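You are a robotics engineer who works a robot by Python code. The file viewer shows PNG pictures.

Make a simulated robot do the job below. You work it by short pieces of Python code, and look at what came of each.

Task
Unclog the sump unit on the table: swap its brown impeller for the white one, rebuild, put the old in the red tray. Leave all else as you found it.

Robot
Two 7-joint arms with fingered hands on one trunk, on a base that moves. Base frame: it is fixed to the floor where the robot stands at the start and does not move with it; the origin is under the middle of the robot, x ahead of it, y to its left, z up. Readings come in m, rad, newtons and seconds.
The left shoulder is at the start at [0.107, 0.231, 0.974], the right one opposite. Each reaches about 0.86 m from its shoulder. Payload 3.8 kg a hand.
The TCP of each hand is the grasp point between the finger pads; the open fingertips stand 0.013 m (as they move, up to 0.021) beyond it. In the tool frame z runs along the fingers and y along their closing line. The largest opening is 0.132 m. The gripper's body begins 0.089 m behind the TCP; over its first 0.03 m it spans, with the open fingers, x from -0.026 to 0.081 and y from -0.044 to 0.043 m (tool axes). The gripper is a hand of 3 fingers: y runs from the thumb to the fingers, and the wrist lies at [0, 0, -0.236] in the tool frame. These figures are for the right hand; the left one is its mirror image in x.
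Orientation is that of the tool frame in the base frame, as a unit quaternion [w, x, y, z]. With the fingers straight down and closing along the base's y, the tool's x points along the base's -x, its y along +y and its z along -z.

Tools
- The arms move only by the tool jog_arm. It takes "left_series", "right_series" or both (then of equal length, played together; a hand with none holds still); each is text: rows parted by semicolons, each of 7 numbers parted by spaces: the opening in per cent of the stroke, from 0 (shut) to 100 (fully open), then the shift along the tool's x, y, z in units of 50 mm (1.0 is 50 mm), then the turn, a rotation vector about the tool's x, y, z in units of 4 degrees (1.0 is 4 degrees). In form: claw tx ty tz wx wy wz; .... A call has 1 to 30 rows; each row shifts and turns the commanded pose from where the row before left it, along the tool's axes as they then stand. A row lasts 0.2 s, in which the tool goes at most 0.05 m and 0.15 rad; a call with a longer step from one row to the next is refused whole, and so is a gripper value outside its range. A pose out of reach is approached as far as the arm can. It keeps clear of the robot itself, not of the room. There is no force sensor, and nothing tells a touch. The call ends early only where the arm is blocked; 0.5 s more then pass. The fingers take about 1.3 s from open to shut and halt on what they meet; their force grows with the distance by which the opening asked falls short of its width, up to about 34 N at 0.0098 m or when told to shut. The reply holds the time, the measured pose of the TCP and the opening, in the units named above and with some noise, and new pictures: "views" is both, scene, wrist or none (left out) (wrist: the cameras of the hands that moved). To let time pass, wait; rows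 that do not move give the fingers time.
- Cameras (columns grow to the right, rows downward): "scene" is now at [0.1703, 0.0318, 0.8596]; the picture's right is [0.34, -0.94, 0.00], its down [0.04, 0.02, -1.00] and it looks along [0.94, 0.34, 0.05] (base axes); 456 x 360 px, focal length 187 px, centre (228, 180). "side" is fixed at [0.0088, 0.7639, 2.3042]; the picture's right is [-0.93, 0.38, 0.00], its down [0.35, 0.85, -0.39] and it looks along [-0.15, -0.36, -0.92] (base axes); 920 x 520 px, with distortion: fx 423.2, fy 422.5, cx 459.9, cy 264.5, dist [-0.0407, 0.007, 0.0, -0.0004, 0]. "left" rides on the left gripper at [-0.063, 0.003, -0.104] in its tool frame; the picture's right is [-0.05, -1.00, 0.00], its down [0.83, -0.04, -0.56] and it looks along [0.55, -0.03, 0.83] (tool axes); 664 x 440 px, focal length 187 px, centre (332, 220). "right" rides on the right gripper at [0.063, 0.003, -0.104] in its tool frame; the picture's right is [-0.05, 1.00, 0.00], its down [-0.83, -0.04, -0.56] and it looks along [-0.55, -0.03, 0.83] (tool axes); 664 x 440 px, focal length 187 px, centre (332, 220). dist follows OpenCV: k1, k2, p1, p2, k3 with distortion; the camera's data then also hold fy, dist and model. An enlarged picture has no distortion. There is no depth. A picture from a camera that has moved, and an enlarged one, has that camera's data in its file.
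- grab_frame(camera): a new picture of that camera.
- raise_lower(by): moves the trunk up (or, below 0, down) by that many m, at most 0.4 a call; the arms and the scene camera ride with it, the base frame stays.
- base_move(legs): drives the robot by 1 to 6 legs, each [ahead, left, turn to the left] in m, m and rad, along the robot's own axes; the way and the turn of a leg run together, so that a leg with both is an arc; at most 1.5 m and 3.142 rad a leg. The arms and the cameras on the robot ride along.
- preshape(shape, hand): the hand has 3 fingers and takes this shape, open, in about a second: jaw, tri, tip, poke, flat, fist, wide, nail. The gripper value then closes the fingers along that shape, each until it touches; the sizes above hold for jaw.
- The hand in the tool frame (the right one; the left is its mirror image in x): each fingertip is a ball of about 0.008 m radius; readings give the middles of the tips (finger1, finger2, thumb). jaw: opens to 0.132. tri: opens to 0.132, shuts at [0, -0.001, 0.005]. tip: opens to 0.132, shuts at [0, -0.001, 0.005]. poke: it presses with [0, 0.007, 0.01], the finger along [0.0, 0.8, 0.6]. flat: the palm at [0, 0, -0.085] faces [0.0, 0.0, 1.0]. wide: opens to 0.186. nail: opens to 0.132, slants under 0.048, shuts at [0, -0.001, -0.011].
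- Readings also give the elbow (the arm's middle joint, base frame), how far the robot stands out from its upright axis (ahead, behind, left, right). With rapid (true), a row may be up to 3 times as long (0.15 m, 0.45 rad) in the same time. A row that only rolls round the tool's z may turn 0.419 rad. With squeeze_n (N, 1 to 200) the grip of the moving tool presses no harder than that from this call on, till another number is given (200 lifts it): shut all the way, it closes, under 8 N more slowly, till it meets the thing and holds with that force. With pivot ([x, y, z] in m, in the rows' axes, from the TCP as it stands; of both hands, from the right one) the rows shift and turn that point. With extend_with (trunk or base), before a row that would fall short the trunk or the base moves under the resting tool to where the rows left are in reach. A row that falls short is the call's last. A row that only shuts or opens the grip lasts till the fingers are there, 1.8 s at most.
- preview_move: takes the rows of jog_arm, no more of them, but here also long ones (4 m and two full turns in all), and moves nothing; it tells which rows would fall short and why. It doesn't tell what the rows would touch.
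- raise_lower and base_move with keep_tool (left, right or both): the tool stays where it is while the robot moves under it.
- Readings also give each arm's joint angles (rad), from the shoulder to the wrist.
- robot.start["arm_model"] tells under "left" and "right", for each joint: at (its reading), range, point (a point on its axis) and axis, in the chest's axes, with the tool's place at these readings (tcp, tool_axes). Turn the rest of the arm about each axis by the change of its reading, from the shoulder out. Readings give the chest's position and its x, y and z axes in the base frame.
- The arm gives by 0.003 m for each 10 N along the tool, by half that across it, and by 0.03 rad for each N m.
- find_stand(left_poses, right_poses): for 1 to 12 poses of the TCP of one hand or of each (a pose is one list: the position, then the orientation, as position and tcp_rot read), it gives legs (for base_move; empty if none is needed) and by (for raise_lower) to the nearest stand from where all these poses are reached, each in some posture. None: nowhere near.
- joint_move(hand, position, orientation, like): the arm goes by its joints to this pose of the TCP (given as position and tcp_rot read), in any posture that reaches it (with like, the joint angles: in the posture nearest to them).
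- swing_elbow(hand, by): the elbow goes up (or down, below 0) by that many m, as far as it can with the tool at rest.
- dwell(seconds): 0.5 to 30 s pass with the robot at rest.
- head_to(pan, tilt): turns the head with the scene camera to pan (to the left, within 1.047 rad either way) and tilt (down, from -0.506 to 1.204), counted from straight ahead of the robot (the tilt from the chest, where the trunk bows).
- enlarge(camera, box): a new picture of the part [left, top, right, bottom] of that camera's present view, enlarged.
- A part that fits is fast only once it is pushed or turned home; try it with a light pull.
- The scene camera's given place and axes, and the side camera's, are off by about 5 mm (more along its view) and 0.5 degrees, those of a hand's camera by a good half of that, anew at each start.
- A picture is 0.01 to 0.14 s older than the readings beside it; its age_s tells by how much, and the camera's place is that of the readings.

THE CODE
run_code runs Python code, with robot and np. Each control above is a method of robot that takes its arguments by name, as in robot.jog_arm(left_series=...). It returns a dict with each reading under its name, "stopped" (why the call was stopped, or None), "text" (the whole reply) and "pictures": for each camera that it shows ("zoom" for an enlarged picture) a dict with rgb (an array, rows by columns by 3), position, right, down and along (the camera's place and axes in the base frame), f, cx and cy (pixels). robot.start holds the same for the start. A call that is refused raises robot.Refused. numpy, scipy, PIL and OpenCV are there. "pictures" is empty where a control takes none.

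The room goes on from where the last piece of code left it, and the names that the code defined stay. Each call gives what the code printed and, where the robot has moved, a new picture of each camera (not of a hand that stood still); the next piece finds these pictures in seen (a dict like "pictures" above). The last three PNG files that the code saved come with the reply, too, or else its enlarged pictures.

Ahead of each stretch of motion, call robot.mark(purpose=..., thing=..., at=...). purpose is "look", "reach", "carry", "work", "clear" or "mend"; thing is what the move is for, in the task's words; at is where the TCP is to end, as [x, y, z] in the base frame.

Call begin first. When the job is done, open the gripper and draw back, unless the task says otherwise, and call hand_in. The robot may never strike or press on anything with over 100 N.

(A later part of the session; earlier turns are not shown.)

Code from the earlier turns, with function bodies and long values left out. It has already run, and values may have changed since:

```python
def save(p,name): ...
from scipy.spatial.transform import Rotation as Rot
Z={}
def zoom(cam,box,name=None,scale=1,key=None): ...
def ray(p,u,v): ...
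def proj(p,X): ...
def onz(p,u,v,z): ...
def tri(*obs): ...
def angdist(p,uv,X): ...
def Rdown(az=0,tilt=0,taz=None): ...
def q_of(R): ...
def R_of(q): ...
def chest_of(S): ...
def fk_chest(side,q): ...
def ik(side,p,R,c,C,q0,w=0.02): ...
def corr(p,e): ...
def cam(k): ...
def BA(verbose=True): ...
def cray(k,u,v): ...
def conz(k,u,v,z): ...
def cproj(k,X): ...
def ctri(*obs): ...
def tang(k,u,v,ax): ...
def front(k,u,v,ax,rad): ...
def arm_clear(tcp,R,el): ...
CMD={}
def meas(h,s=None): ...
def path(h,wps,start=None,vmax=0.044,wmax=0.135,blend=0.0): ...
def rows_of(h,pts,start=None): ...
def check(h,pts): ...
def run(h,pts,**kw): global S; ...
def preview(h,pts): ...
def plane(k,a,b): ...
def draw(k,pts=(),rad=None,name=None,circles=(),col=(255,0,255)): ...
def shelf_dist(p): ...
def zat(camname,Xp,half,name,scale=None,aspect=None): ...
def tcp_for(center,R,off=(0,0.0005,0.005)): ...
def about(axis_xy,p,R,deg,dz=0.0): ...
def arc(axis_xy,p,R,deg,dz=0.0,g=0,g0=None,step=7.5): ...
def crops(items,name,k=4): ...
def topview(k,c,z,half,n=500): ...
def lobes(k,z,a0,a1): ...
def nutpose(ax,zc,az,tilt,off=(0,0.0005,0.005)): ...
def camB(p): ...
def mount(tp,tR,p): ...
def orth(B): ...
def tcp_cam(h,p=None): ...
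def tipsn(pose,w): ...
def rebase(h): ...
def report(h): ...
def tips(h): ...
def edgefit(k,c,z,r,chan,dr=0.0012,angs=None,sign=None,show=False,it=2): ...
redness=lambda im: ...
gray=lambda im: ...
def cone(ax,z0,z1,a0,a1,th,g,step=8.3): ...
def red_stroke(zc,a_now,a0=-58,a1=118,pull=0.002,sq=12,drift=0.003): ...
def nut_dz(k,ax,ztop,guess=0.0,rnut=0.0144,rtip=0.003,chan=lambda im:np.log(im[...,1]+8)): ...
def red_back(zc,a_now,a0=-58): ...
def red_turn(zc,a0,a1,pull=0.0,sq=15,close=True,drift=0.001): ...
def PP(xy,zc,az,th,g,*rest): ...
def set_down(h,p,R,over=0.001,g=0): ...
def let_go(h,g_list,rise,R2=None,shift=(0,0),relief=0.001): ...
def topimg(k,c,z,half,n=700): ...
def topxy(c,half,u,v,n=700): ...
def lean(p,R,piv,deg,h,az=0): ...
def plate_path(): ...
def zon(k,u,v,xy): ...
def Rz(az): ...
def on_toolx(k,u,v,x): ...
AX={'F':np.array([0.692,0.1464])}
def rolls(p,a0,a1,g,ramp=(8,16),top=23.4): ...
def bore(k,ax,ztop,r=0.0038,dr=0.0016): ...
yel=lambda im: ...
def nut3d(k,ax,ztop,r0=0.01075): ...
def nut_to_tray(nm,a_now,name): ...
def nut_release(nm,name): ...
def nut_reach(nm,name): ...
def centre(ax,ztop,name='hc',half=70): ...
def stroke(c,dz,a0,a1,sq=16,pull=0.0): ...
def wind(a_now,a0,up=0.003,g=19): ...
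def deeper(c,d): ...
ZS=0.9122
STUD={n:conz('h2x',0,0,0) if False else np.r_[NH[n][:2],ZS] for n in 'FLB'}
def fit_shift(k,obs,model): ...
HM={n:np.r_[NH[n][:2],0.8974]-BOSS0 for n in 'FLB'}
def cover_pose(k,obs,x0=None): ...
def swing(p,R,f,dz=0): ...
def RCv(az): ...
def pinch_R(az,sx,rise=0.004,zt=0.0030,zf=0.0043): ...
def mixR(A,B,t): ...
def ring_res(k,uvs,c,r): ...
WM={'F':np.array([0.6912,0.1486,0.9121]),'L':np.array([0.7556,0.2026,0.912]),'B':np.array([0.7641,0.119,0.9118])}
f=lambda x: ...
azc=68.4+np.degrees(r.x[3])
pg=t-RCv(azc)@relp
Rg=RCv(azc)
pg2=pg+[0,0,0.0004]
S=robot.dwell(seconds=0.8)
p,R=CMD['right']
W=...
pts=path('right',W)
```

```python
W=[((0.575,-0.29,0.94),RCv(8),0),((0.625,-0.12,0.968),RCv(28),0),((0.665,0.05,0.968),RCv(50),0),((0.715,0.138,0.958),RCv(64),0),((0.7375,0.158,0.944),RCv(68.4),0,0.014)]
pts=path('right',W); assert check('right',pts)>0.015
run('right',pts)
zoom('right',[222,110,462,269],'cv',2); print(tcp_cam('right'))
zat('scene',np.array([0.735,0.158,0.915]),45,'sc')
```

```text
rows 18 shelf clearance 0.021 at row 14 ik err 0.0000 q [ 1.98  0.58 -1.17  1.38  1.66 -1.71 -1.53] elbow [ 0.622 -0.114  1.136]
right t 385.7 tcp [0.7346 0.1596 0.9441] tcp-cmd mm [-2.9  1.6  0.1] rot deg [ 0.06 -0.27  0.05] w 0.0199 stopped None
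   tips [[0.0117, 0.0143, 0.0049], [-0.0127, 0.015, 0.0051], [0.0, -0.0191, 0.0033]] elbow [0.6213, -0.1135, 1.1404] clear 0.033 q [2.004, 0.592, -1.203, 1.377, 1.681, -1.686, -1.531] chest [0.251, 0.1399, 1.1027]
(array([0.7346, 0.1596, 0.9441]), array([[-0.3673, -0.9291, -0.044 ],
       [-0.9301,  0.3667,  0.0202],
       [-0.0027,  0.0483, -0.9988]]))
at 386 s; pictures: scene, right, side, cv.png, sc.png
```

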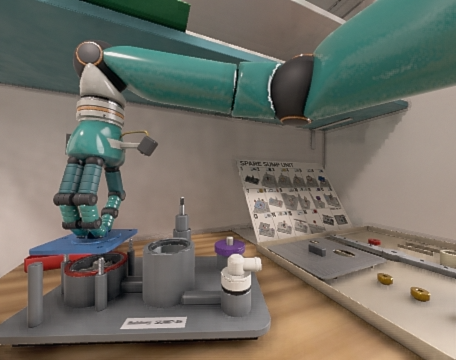

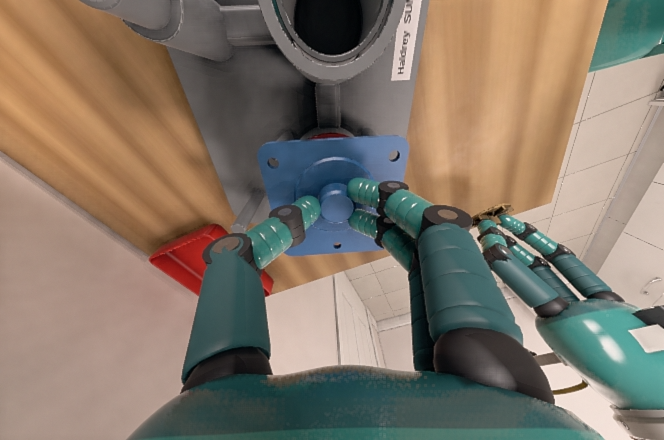

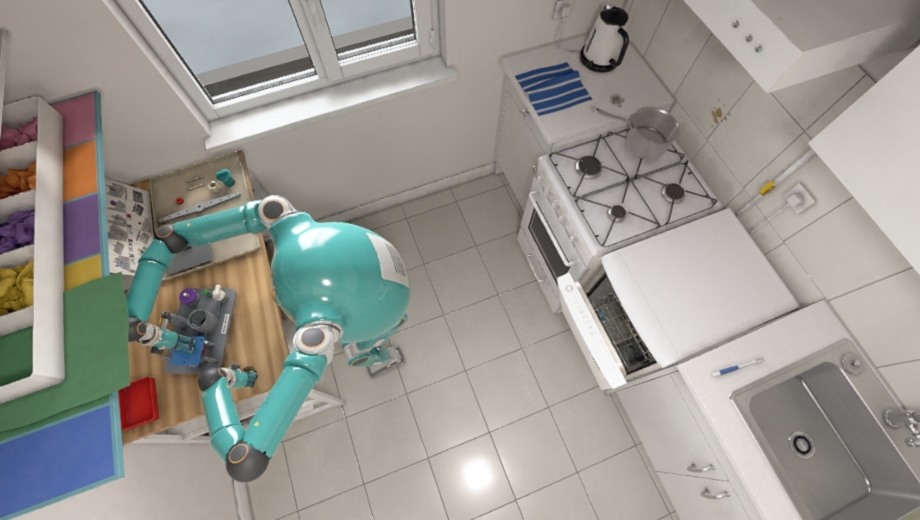

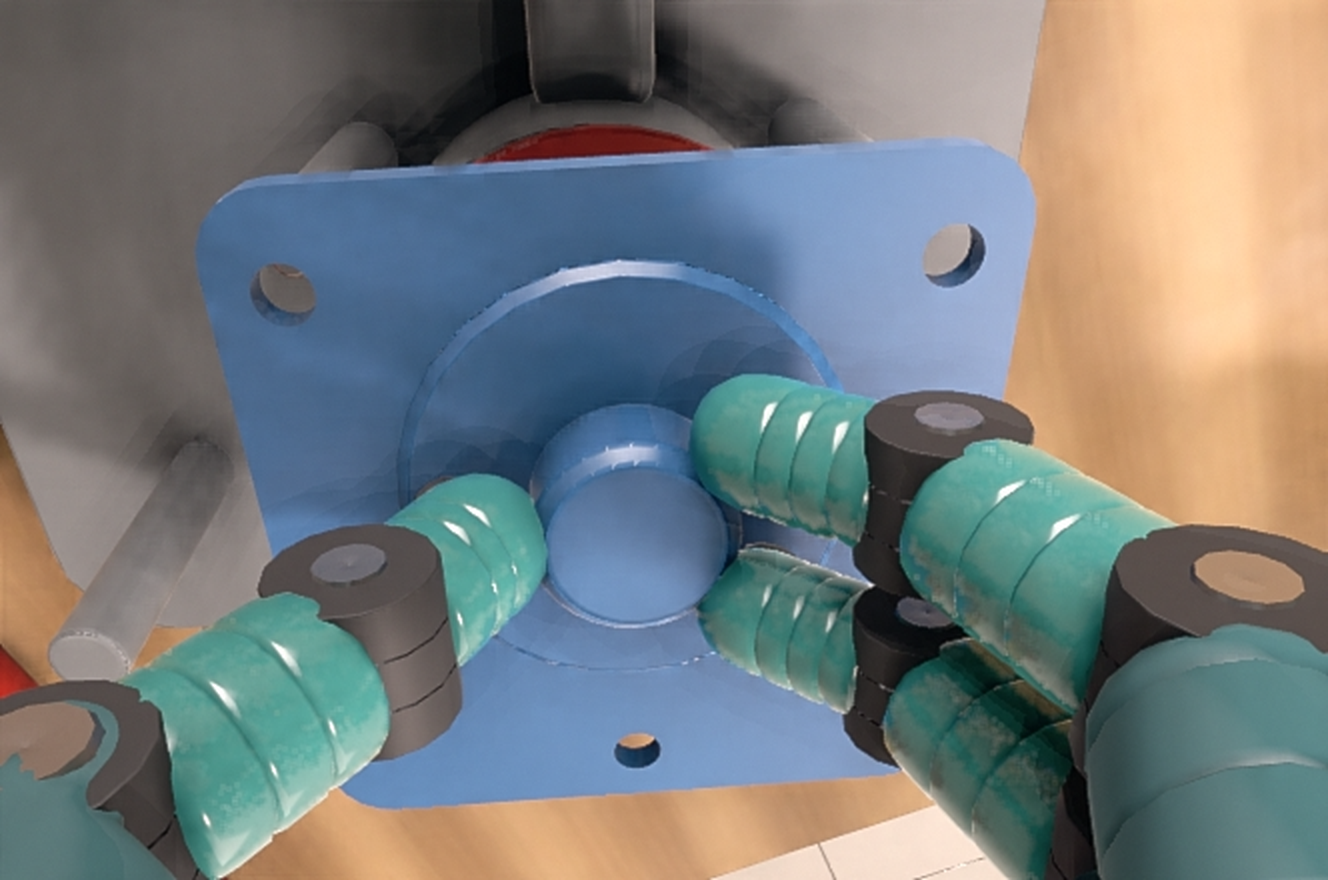

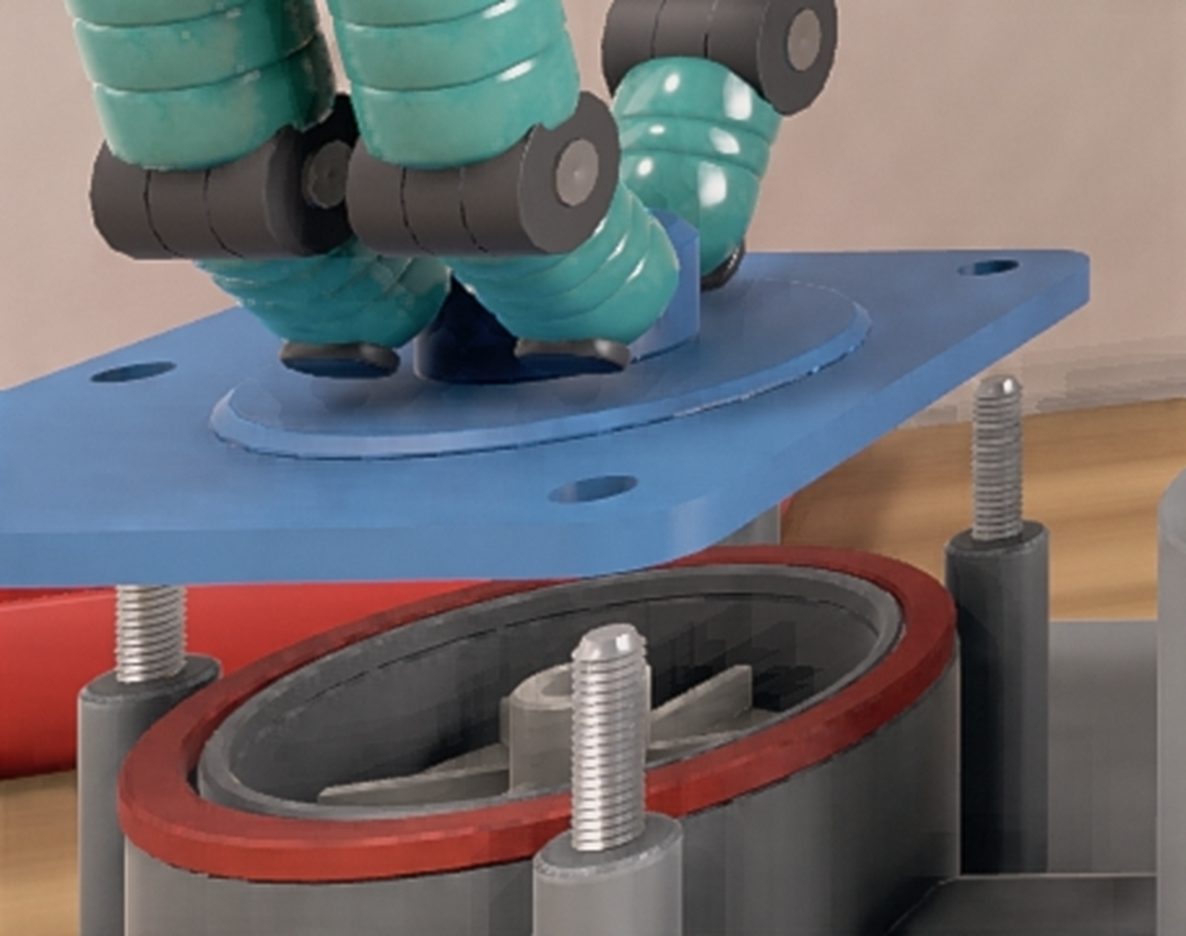

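```python
print(STUD,AX)
obs={'B':(283,295),'F':(954,255),'L':(637,750)}
t,Rc,res=cover_pose('cv',obs,np.r_[0.735,0.159,0.929,0,0,0]); print('hand',t,Rot.from_matrix(Rc).as_euler('xyz',degrees=True))
pc,Rr=tcp_cam('right',Z['cv']); print('rel',Rr.T@(t-pc))
so={'F':(593.5,488),'B':(988,267.5),'L':(133,371)}
ts,Rs,res=cover_pose('sc',so,np.r_[0.735,0.159,0.929,0,0,0]); print('scene',ts,Rot.from_matrix(Rs).as_euler('xyz',degrees=True))
for n in so: print(n,'hole hand',np.round(t+Rc@HM[n],4),'hole scene',np.round(ts+Rs@HM[n],4),'at hand z',np.round(conz('sc',*so[n],(t+Rc@HM[n])[2]),4))
for n,uv in {'F':(609,630),'B':(998,379)}.items(): print(n,'stud scene',np.round(conz('sc',*uv,ZS),4),'model px',cproj('sc',WM[n]))
print(cproj('sc',WM['L']))
for n in 'FBL':
    for z in (0.9122,0.893,0.85,0.84): print(n,z,np.round(cproj('cv',np.r_[STUD[n][:2],z])))
```

```text
{'F': array([0.6924, 0.146 , 0.9122]), 'L': array([0.7558, 0.2   , 0.9122]), 'B': array([0.7644, 0.1169, 0.9122])} {'F': array([0.6915, 0.1468]), 'L': array([0.7552, 0.2008]), 'B': array([0.7638, 0.1177])}
hand [0.7343 0.1599 0.928 ] [-1.7507 -2.271  -0.6133]
rel [-0.0001 -0.0004  0.0161]
scene [0.7356 0.1606 0.9272] [-0.1587 -0.0569 -0.1049]
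F hole hand [0.6875 0.149  0.9265] hole scene [0.6888 0.1493 0.9272] at hand z [0.6911 0.1497 0.9265]
B hole hand [0.759  0.1192 0.9303] hole scene [0.7606 0.1201 0.9274] at hand z [0.7487 0.1194 0.9303]
L hole hand [0.7514 0.2024 0.9274] hole scene [0.7522 0.2032 0.9271] at hand z [0.7512 0.2029 0.9274]
F stud scene [0.6922 0.1487 0.9122] model px [607.4355 634.9542]
B stud scene [0.7637 0.1191 0.9122] model px [999.091  381.0334]
[151.5177 497.2336]
F 0.9122 [874. 219.]
F 0.893 [839. 185.]
F 0.85 [783. 131.]
F 0.84 [773. 122.]
B 0.9122 [266. 252.]
B 0.893 [297. 215.]
B 0.85 [345. 155.]
B 0.84 [354. 144.]
L 0.9122 [601. 688.]
L 0.893 [596. 623.]
L 0.85 [588. 510.]
L 0.84 [587. 488.]
at 386 s; pictures: none, as the robot has not moved
```

```python
print(zon('sc',600,530,(0.6888-0.013,0.149)),zon('sc',600,580,(0.6888-0.013,0.149)),zon('sc',609,838,WM['F'][:2]))
p,R=tcp_cam('right',Z['cv']); CMD['right']=(p,R)
run('right',path('right',[(p+[0.0032,-0.0008,-0.007],R,0,0.004)]))
zoom('right',[222,110,462,269],'cv',2); print(tcp_cam('right'))
zat('scene',np.array([0.735,0.158,0.915]),45,'sc')
```

```text
[0.6762 0.1466 0.9271] [0.6762 0.1466 0.9225] [0.6912 0.1485 0.8924]
right t 386.5 tcp [0.7392 0.1564 0.9372] tcp-cmd mm [ 1.3 -2.5  0.1] rot deg [-0.07 -0.14 -0.05] w 0.0199 stopped None
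   tips [[0.0117, 0.0143, 0.0049], [-0.0127, 0.015, 0.0051], [0.0, -0.0191, 0.0033]] elbow [0.621, -0.1119, 1.1389] clear 0.040 q [1.991, 0.592, -1.208, 1.372, 1.669, -1.677, -1.539] chest [0.251, 0.1399, 1.1027]
(array([0.7392, 0.1564, 0.9372]), array([[-0.3681, -0.9289, -0.0414],
       [-0.9298,  0.3676,  0.019 ],
       [-0.0024,  0.0455, -0.999 ]]))
at 386 s; pictures: scene, right, side, cv.png, sc.png
```

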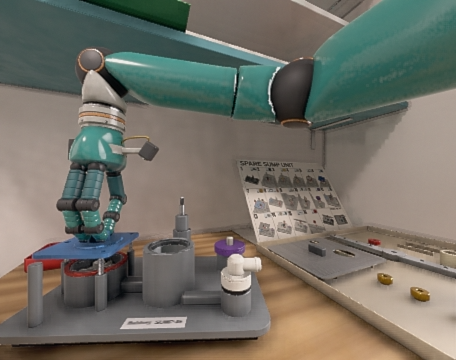

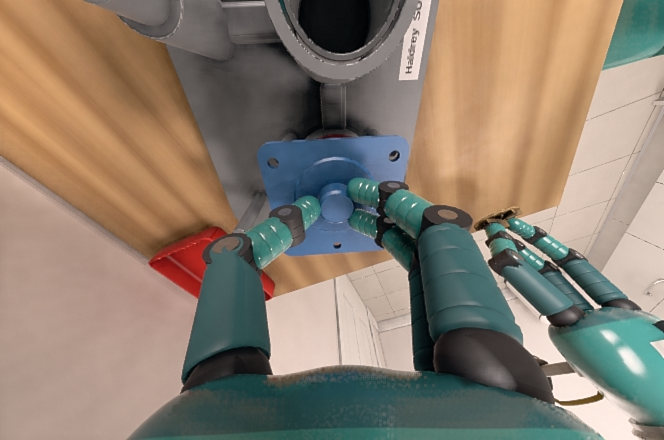

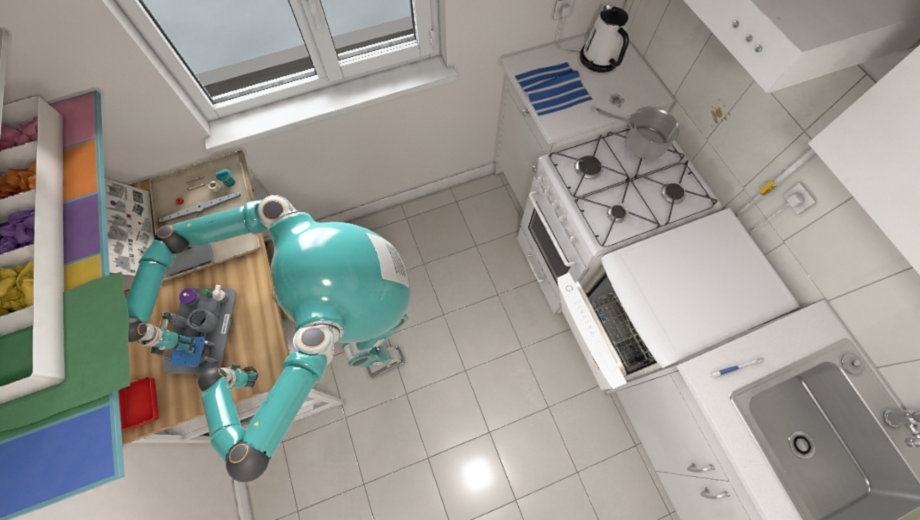

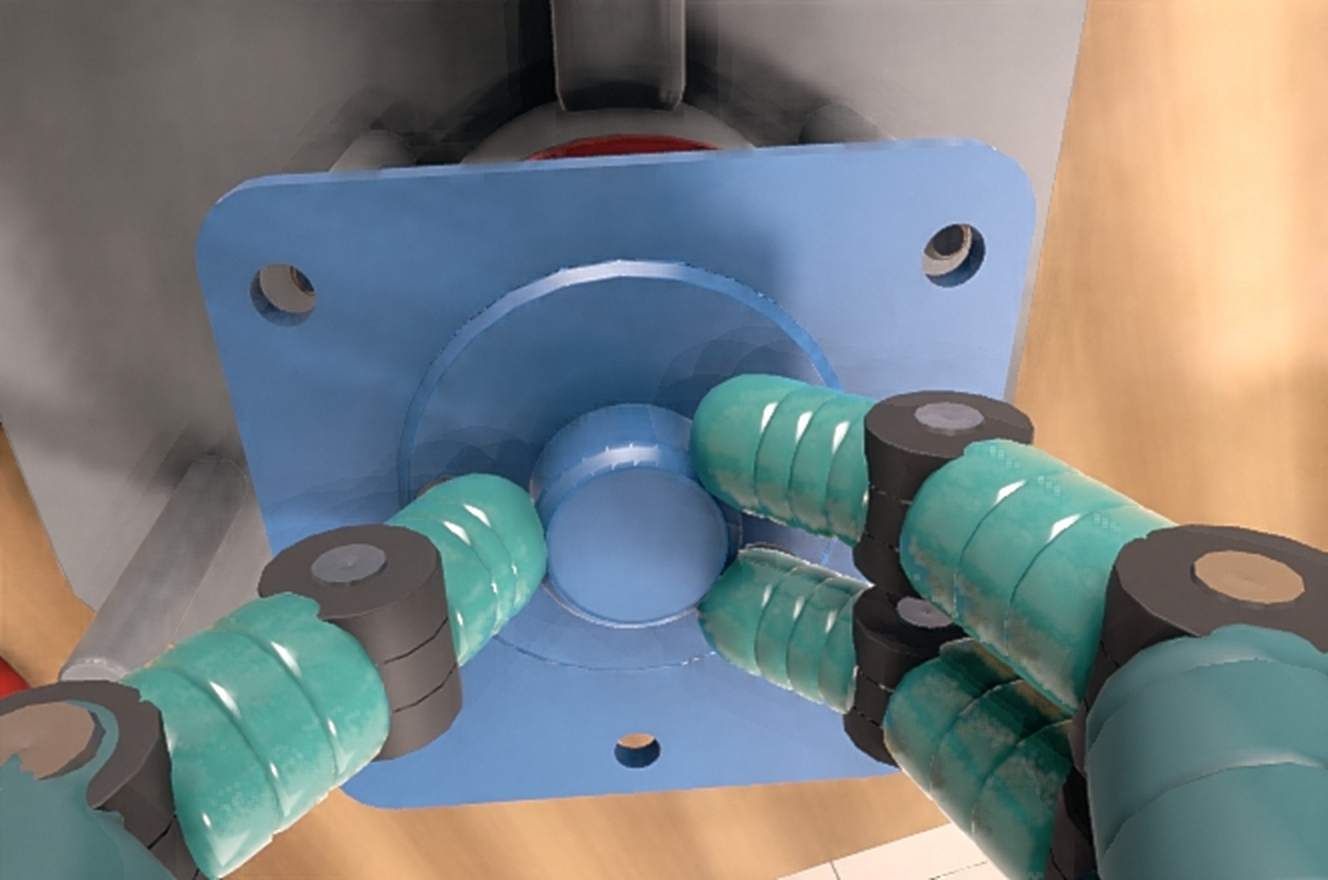

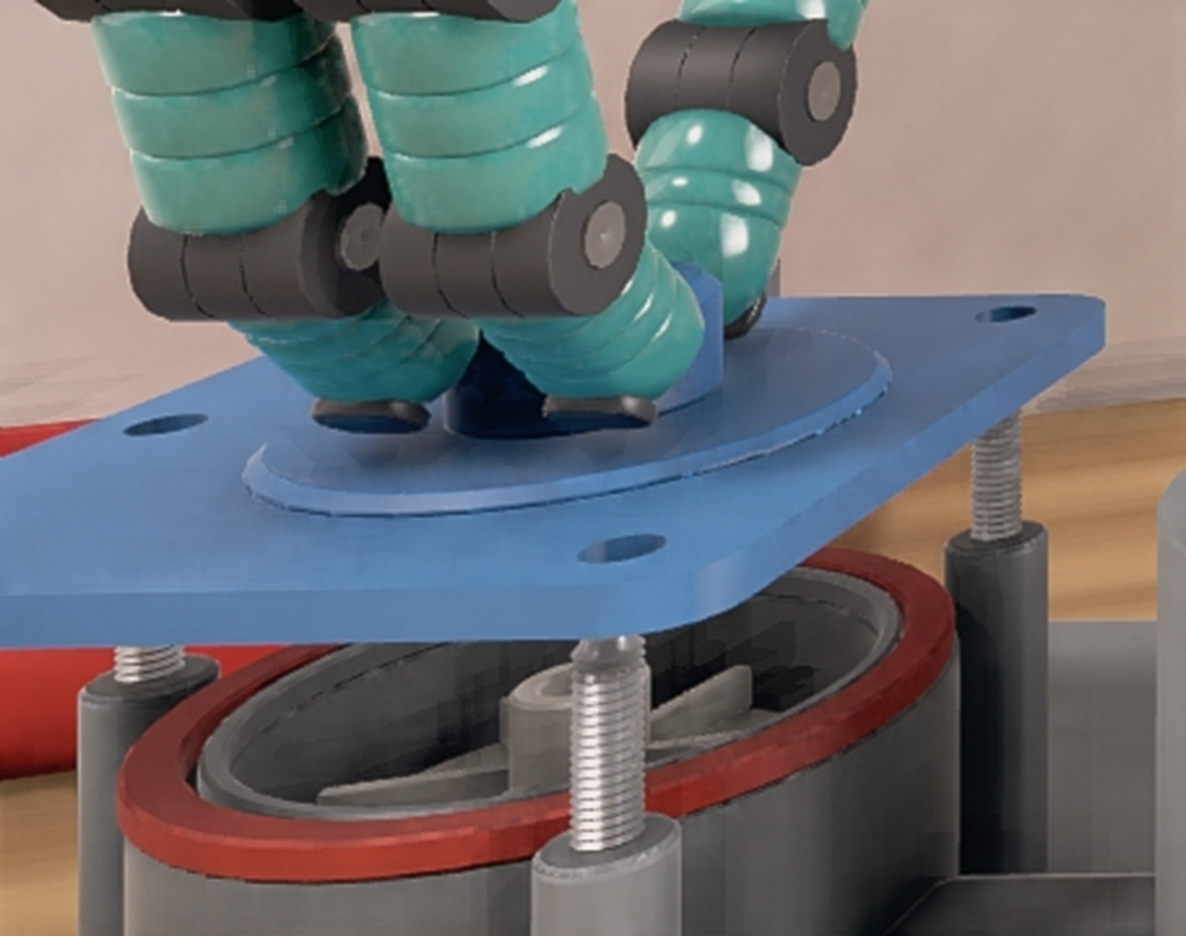

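```python
so={'F':(622,548),'B':(1005,314),'L':(166,424)}
ts,Rs,res=cover_pose('sc',so,np.r_[0.735,0.159,0.922,0,0,0]); print('scene',ts,Rot.from_matrix(Rs).as_euler('xyz',degrees=True))
for n in so: print(n,'stud-hole mm',np.round((WM[n]-(ts+Rs@HM[n]))*1000,1))
zoom('right',[260,145,290,175],'hB',1.2); zoom('right',[380,141,410,171],'hF',1.2)
print(Z['hB']['rgb'].shape)
```

```text
scene [0.7394 0.1589 0.92  ] [-0.2481 -0.2087 -0.174 ]
F stud-hole mm [-1.4  0.9 -7.7]
B stud-hole mm [-0.3  0.7 -8.4]
L stud-hole mm [-0.5  1.1 -7.8]
(528, 797, 3)
at 386 s; pictures: hB.png, hF.png
```

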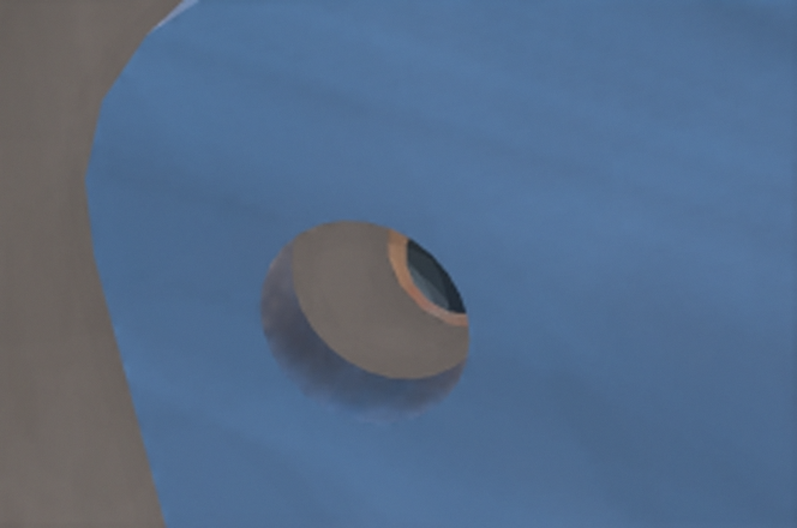

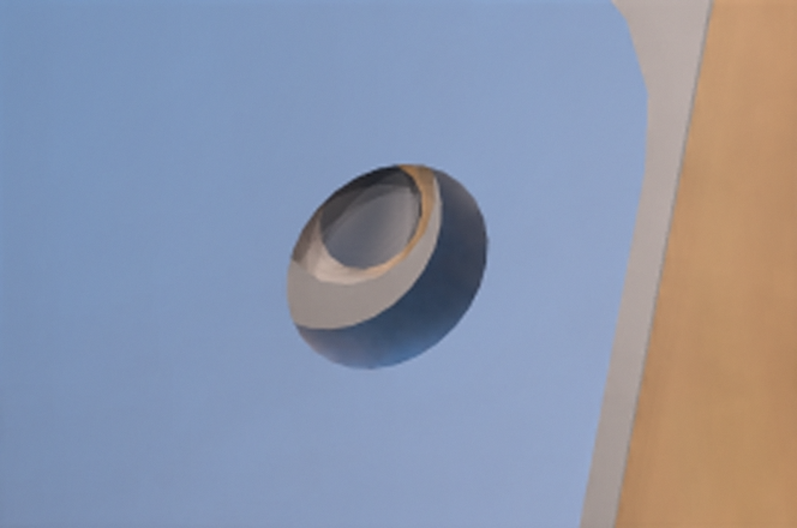

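```python
zt=0.9212
for k,h_,s_ in (('hF',(388,266),(371,217)),('hB',(366,320),(461,257))):
    a=conz(k,*h_,zt); b=conz(k,*s_,zt-0.008); print(k,a,np.round((b-a)*1000,2))
```

```text
hF [0.6924 0.1451 0.9212] [-1.69  1.16 -8.  ]
hB [0.7643 0.1162 0.9212] [-1.66  0.87 -8.  ]
at 386 s; pictures: none, as the robot has not moved
```

```python
p,R=CMD['right']
run('right',[(p+[-0.0015,0.001,-0.001],R,0),(p+[-0.0015,0.001,-0.0025],R,0)])
zat('scene',np.array([0.735,0.158,0.915]),45,'sc')
zoom('right',[260,145,290,175],'hB',1.2); zoom('right',[380,141,410,171],'hF',1.2)
```

```text
right t 387.1 tcp [0.7383 0.1586 0.9341] tcp-cmd mm [ 2.  -1.2 -0.6] rot deg [-0.09 -0.11 -0.09] w 0.0199 stopped None
   tips [[0.0117, 0.0143, 0.0049], [-0.0127, 0.015, 0.0051], [0.0, -0.0191, 0.0033]] elbow [0.6221, -0.1175, 1.1384] clear 0.043 q [1.986, 0.592, -1.208, 1.382, 1.665, -1.672, -1.531] chest [0.251, 0.1399, 1.1027]
at 387 s; pictures: scene, right, side, sc.png, hB.png, hF.png
```

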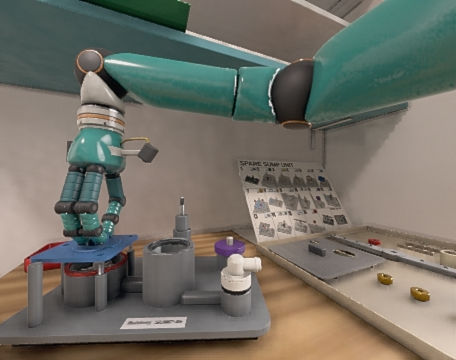

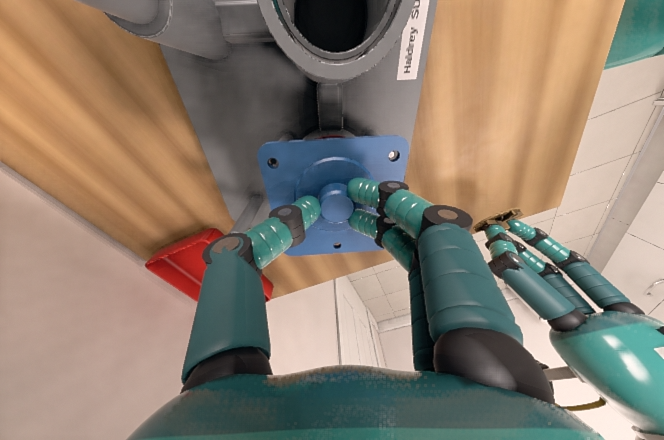

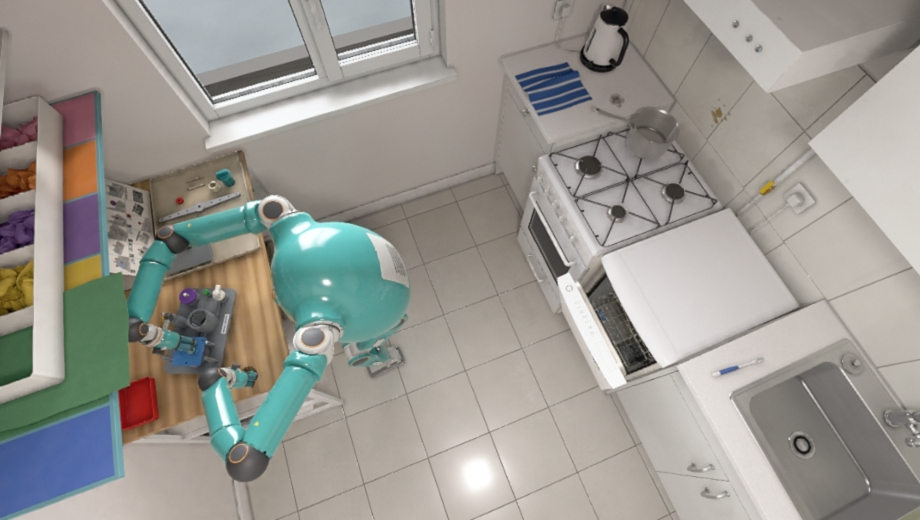

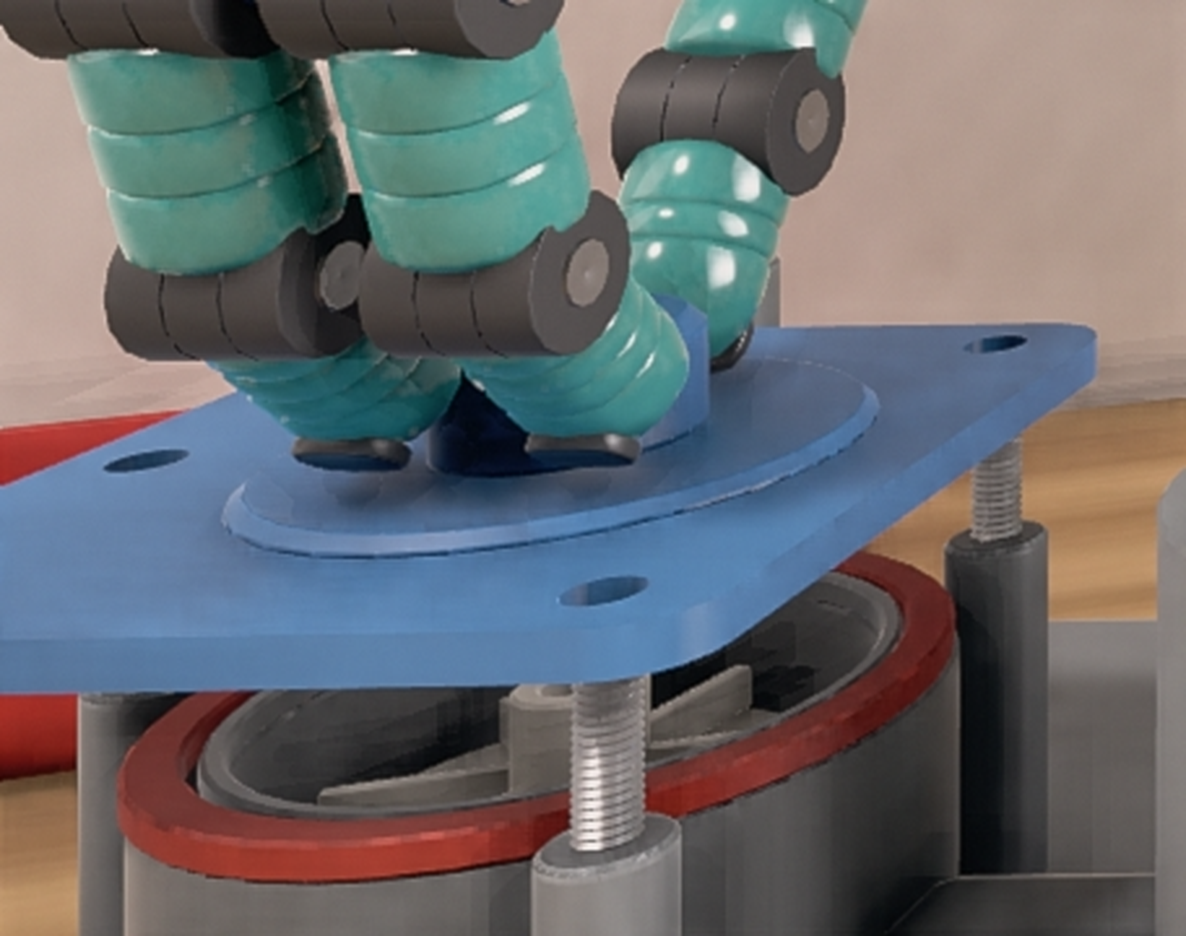

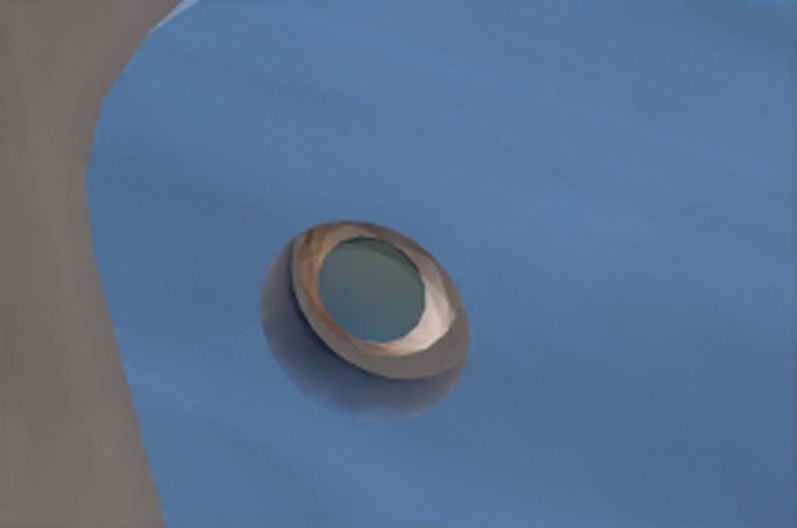

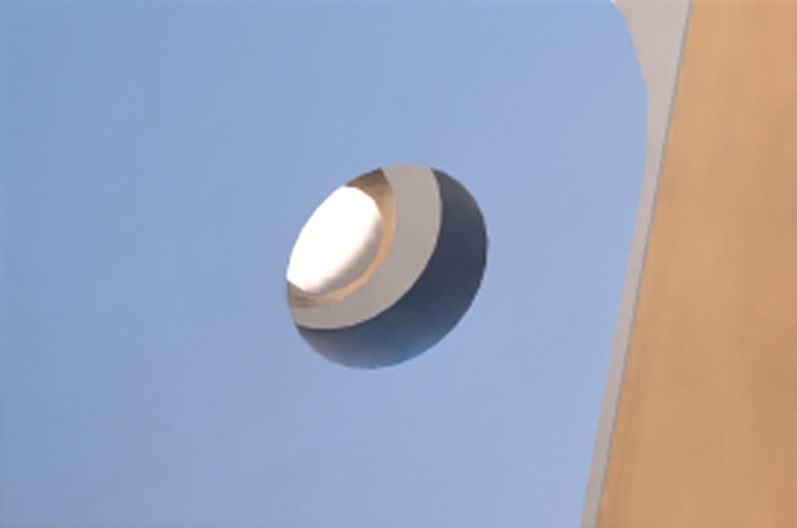

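```python
so={'F':(604,591),'B':(995,343.5),'L':(146,461)}
ts,Rs,res=cover_pose('sc',so,np.r_[0.735,0.159,0.922,0,0,0]); print('scene',ts,Rot.from_matrix(Rs).as_euler('xyz',degrees=True))
for n in so: print(n,'stud-hole mm',np.round((WM[n]-(ts+Rs@HM[n]))*1000,1))
zt=0.9175
for k,h_,s_ in (('hF',(388,266),(331,240)),('hB',(366,320),(372,290))):
    a=conz(k,*h_,zt); b=conz(k,*s_,zt-0.0047); print(k,a,np.round((b-a)*1000,2))
```

```text
scene [0.7368 0.1599 0.9169] [-0.3919 -0.2361 -0.1914]
F stud-hole mm [ 1.2 -0.1 -4.7]
B stud-hole mm [ 2.3 -0.3 -5.5]
L stud-hole mm [ 2.1  0.1 -4.7]
hF [0.6914 0.1477 0.9175] [ 0.66  0.04 -4.7 ]
hB [0.7636 0.1186 0.9175] [ 0.88 -0.05 -4.7 ]
at 387 s; pictures: none, as the robot has not moved
```

```python
p,R=CMD['right']
run('right',[(p+[0.0005,0,-0.0003],R,0),(p+[0.0005,0,-0.0015],R,0),(p+[0.0005,0,-0.004],R,0),(p+[0.0005,0,-0.007],R,0)])
zat('scene',np.array([0.735,0.158,0.915]),45,'sc')
zoom('right',[222,110,462,269],'cv',2)
```

```text
right t 388.2 tcp [0.7387 0.1593 0.9264] tcp-cmd mm [ 1.9 -0.6 -1.2] rot deg [ 0.02 -0.11  0.02] w 0.0199 stopped None
   tips [[0.0117, 0.0143, 0.0049], [-0.0127, 0.015, 0.0051], [0.0, -0.0191, 0.0033]] elbow [0.621, -0.1171, 1.1319] clear 0.051 q [1.976, 0.586, -1.213, 1.379, 1.656, -1.663, -1.534] chest [0.251, 0.1399, 1.1027]
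at 388 s; pictures: scene, right, side, sc.png, cv.png
```

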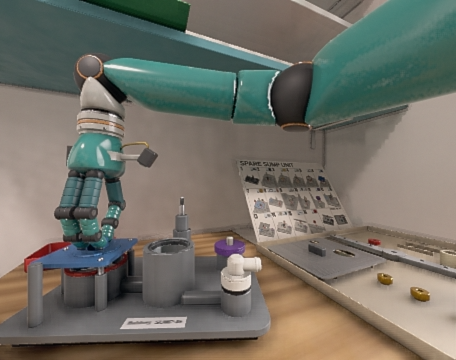

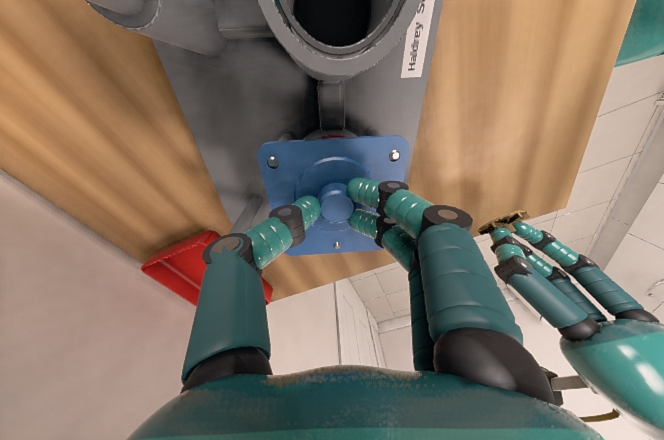

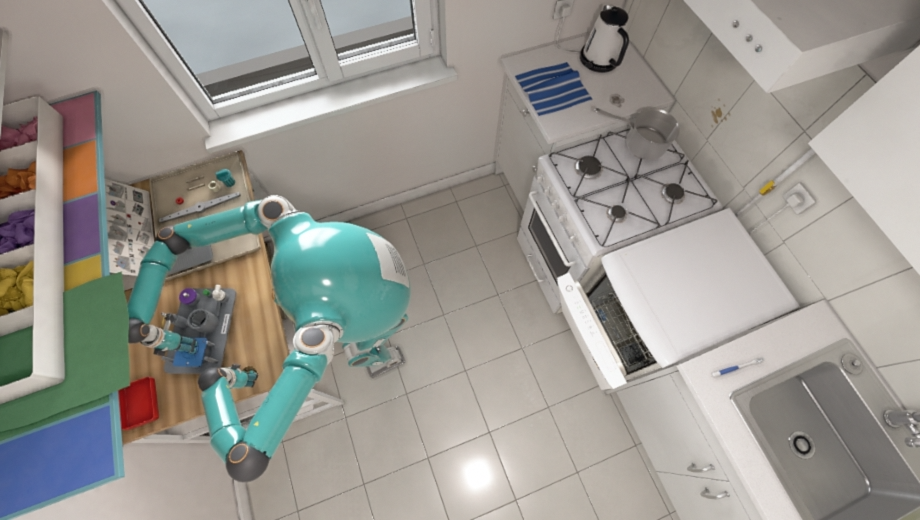

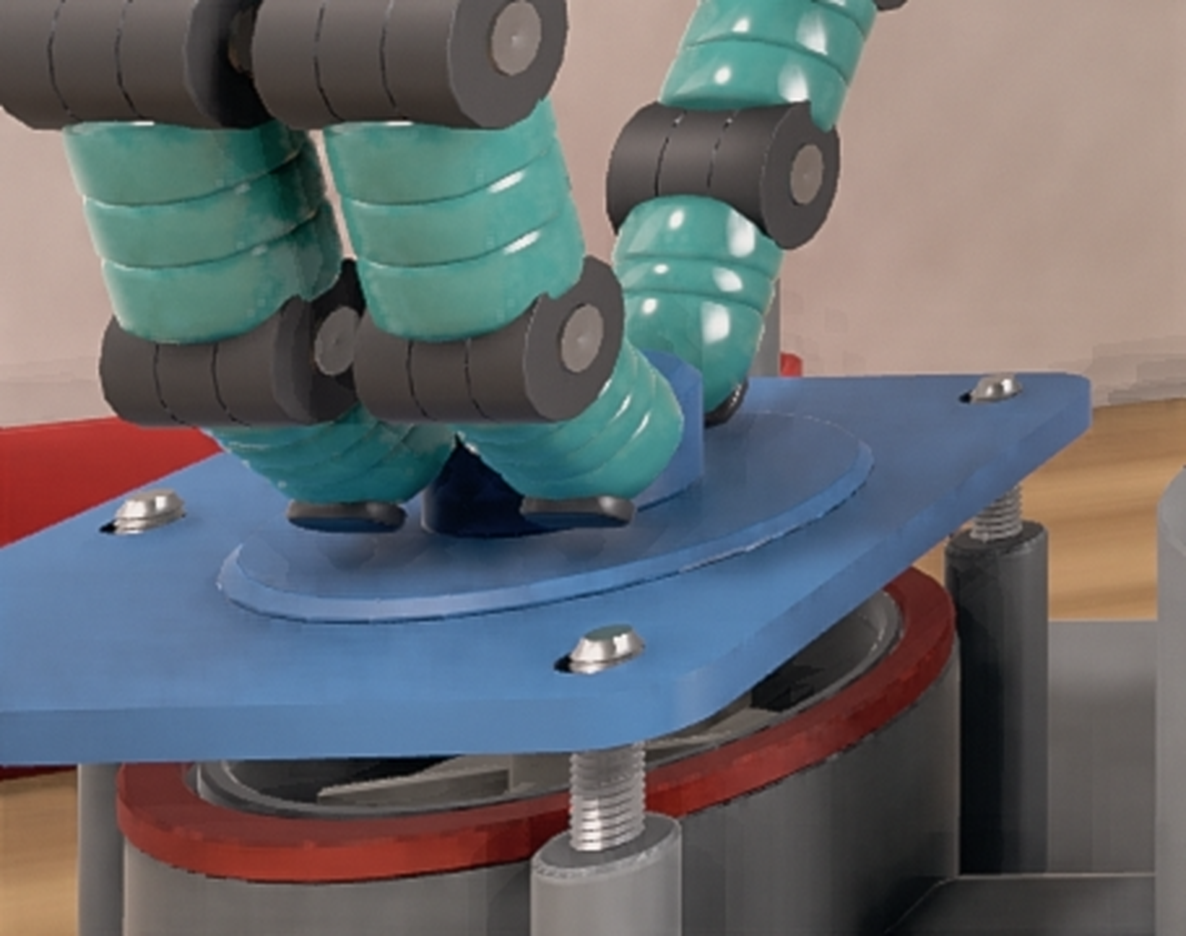

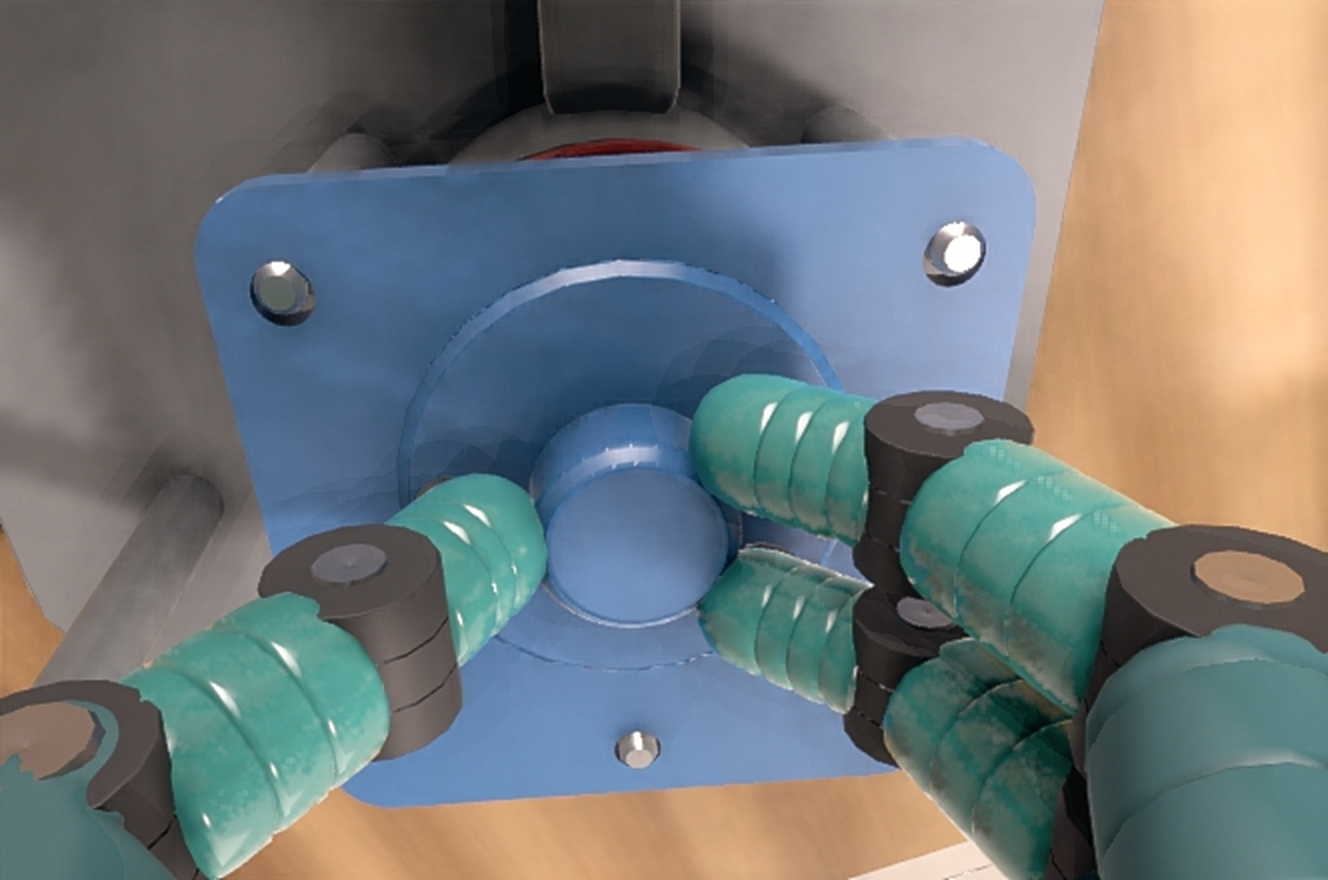

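```python
p,R=CMD['right']
run('right',[(p+[0.0002,-0.0006,-0.002],R,0),(p+[0.0002,-0.0009,-0.005],R,0),(p+[0.0002,-0.0009,-0.009],R,0),(p+[0.0002,-0.0009,-0.012],R,0),(p+[0.0002,-0.0009,-0.0137],R,0)])
zat('scene',np.array([0.735,0.158,0.905]),45,'sc')
zoom('right',[222,110,462,269],'cv',2)
```

```text
right t 389.5 tcp [0.739  0.1584 0.915 ] tcp-cmd mm [ 1.9 -0.5  1.1] rot deg [-0.05 -0.15  0.04] w 0.0203 stopped None
   tips [[0.0117, 0.0143, 0.0049], [-0.0127, 0.015, 0.0051], [0.0, -0.0191, 0.0033]] elbow [0.6207, -0.1141, 1.1248] clear 0.062 q [1.955, 0.585, -1.22, 1.384, 1.637, -1.646, -1.536] chest [0.2509, 0.1399, 1.1027]
at 389 s; pictures: scene, right, side, sc.png, cv.png
```

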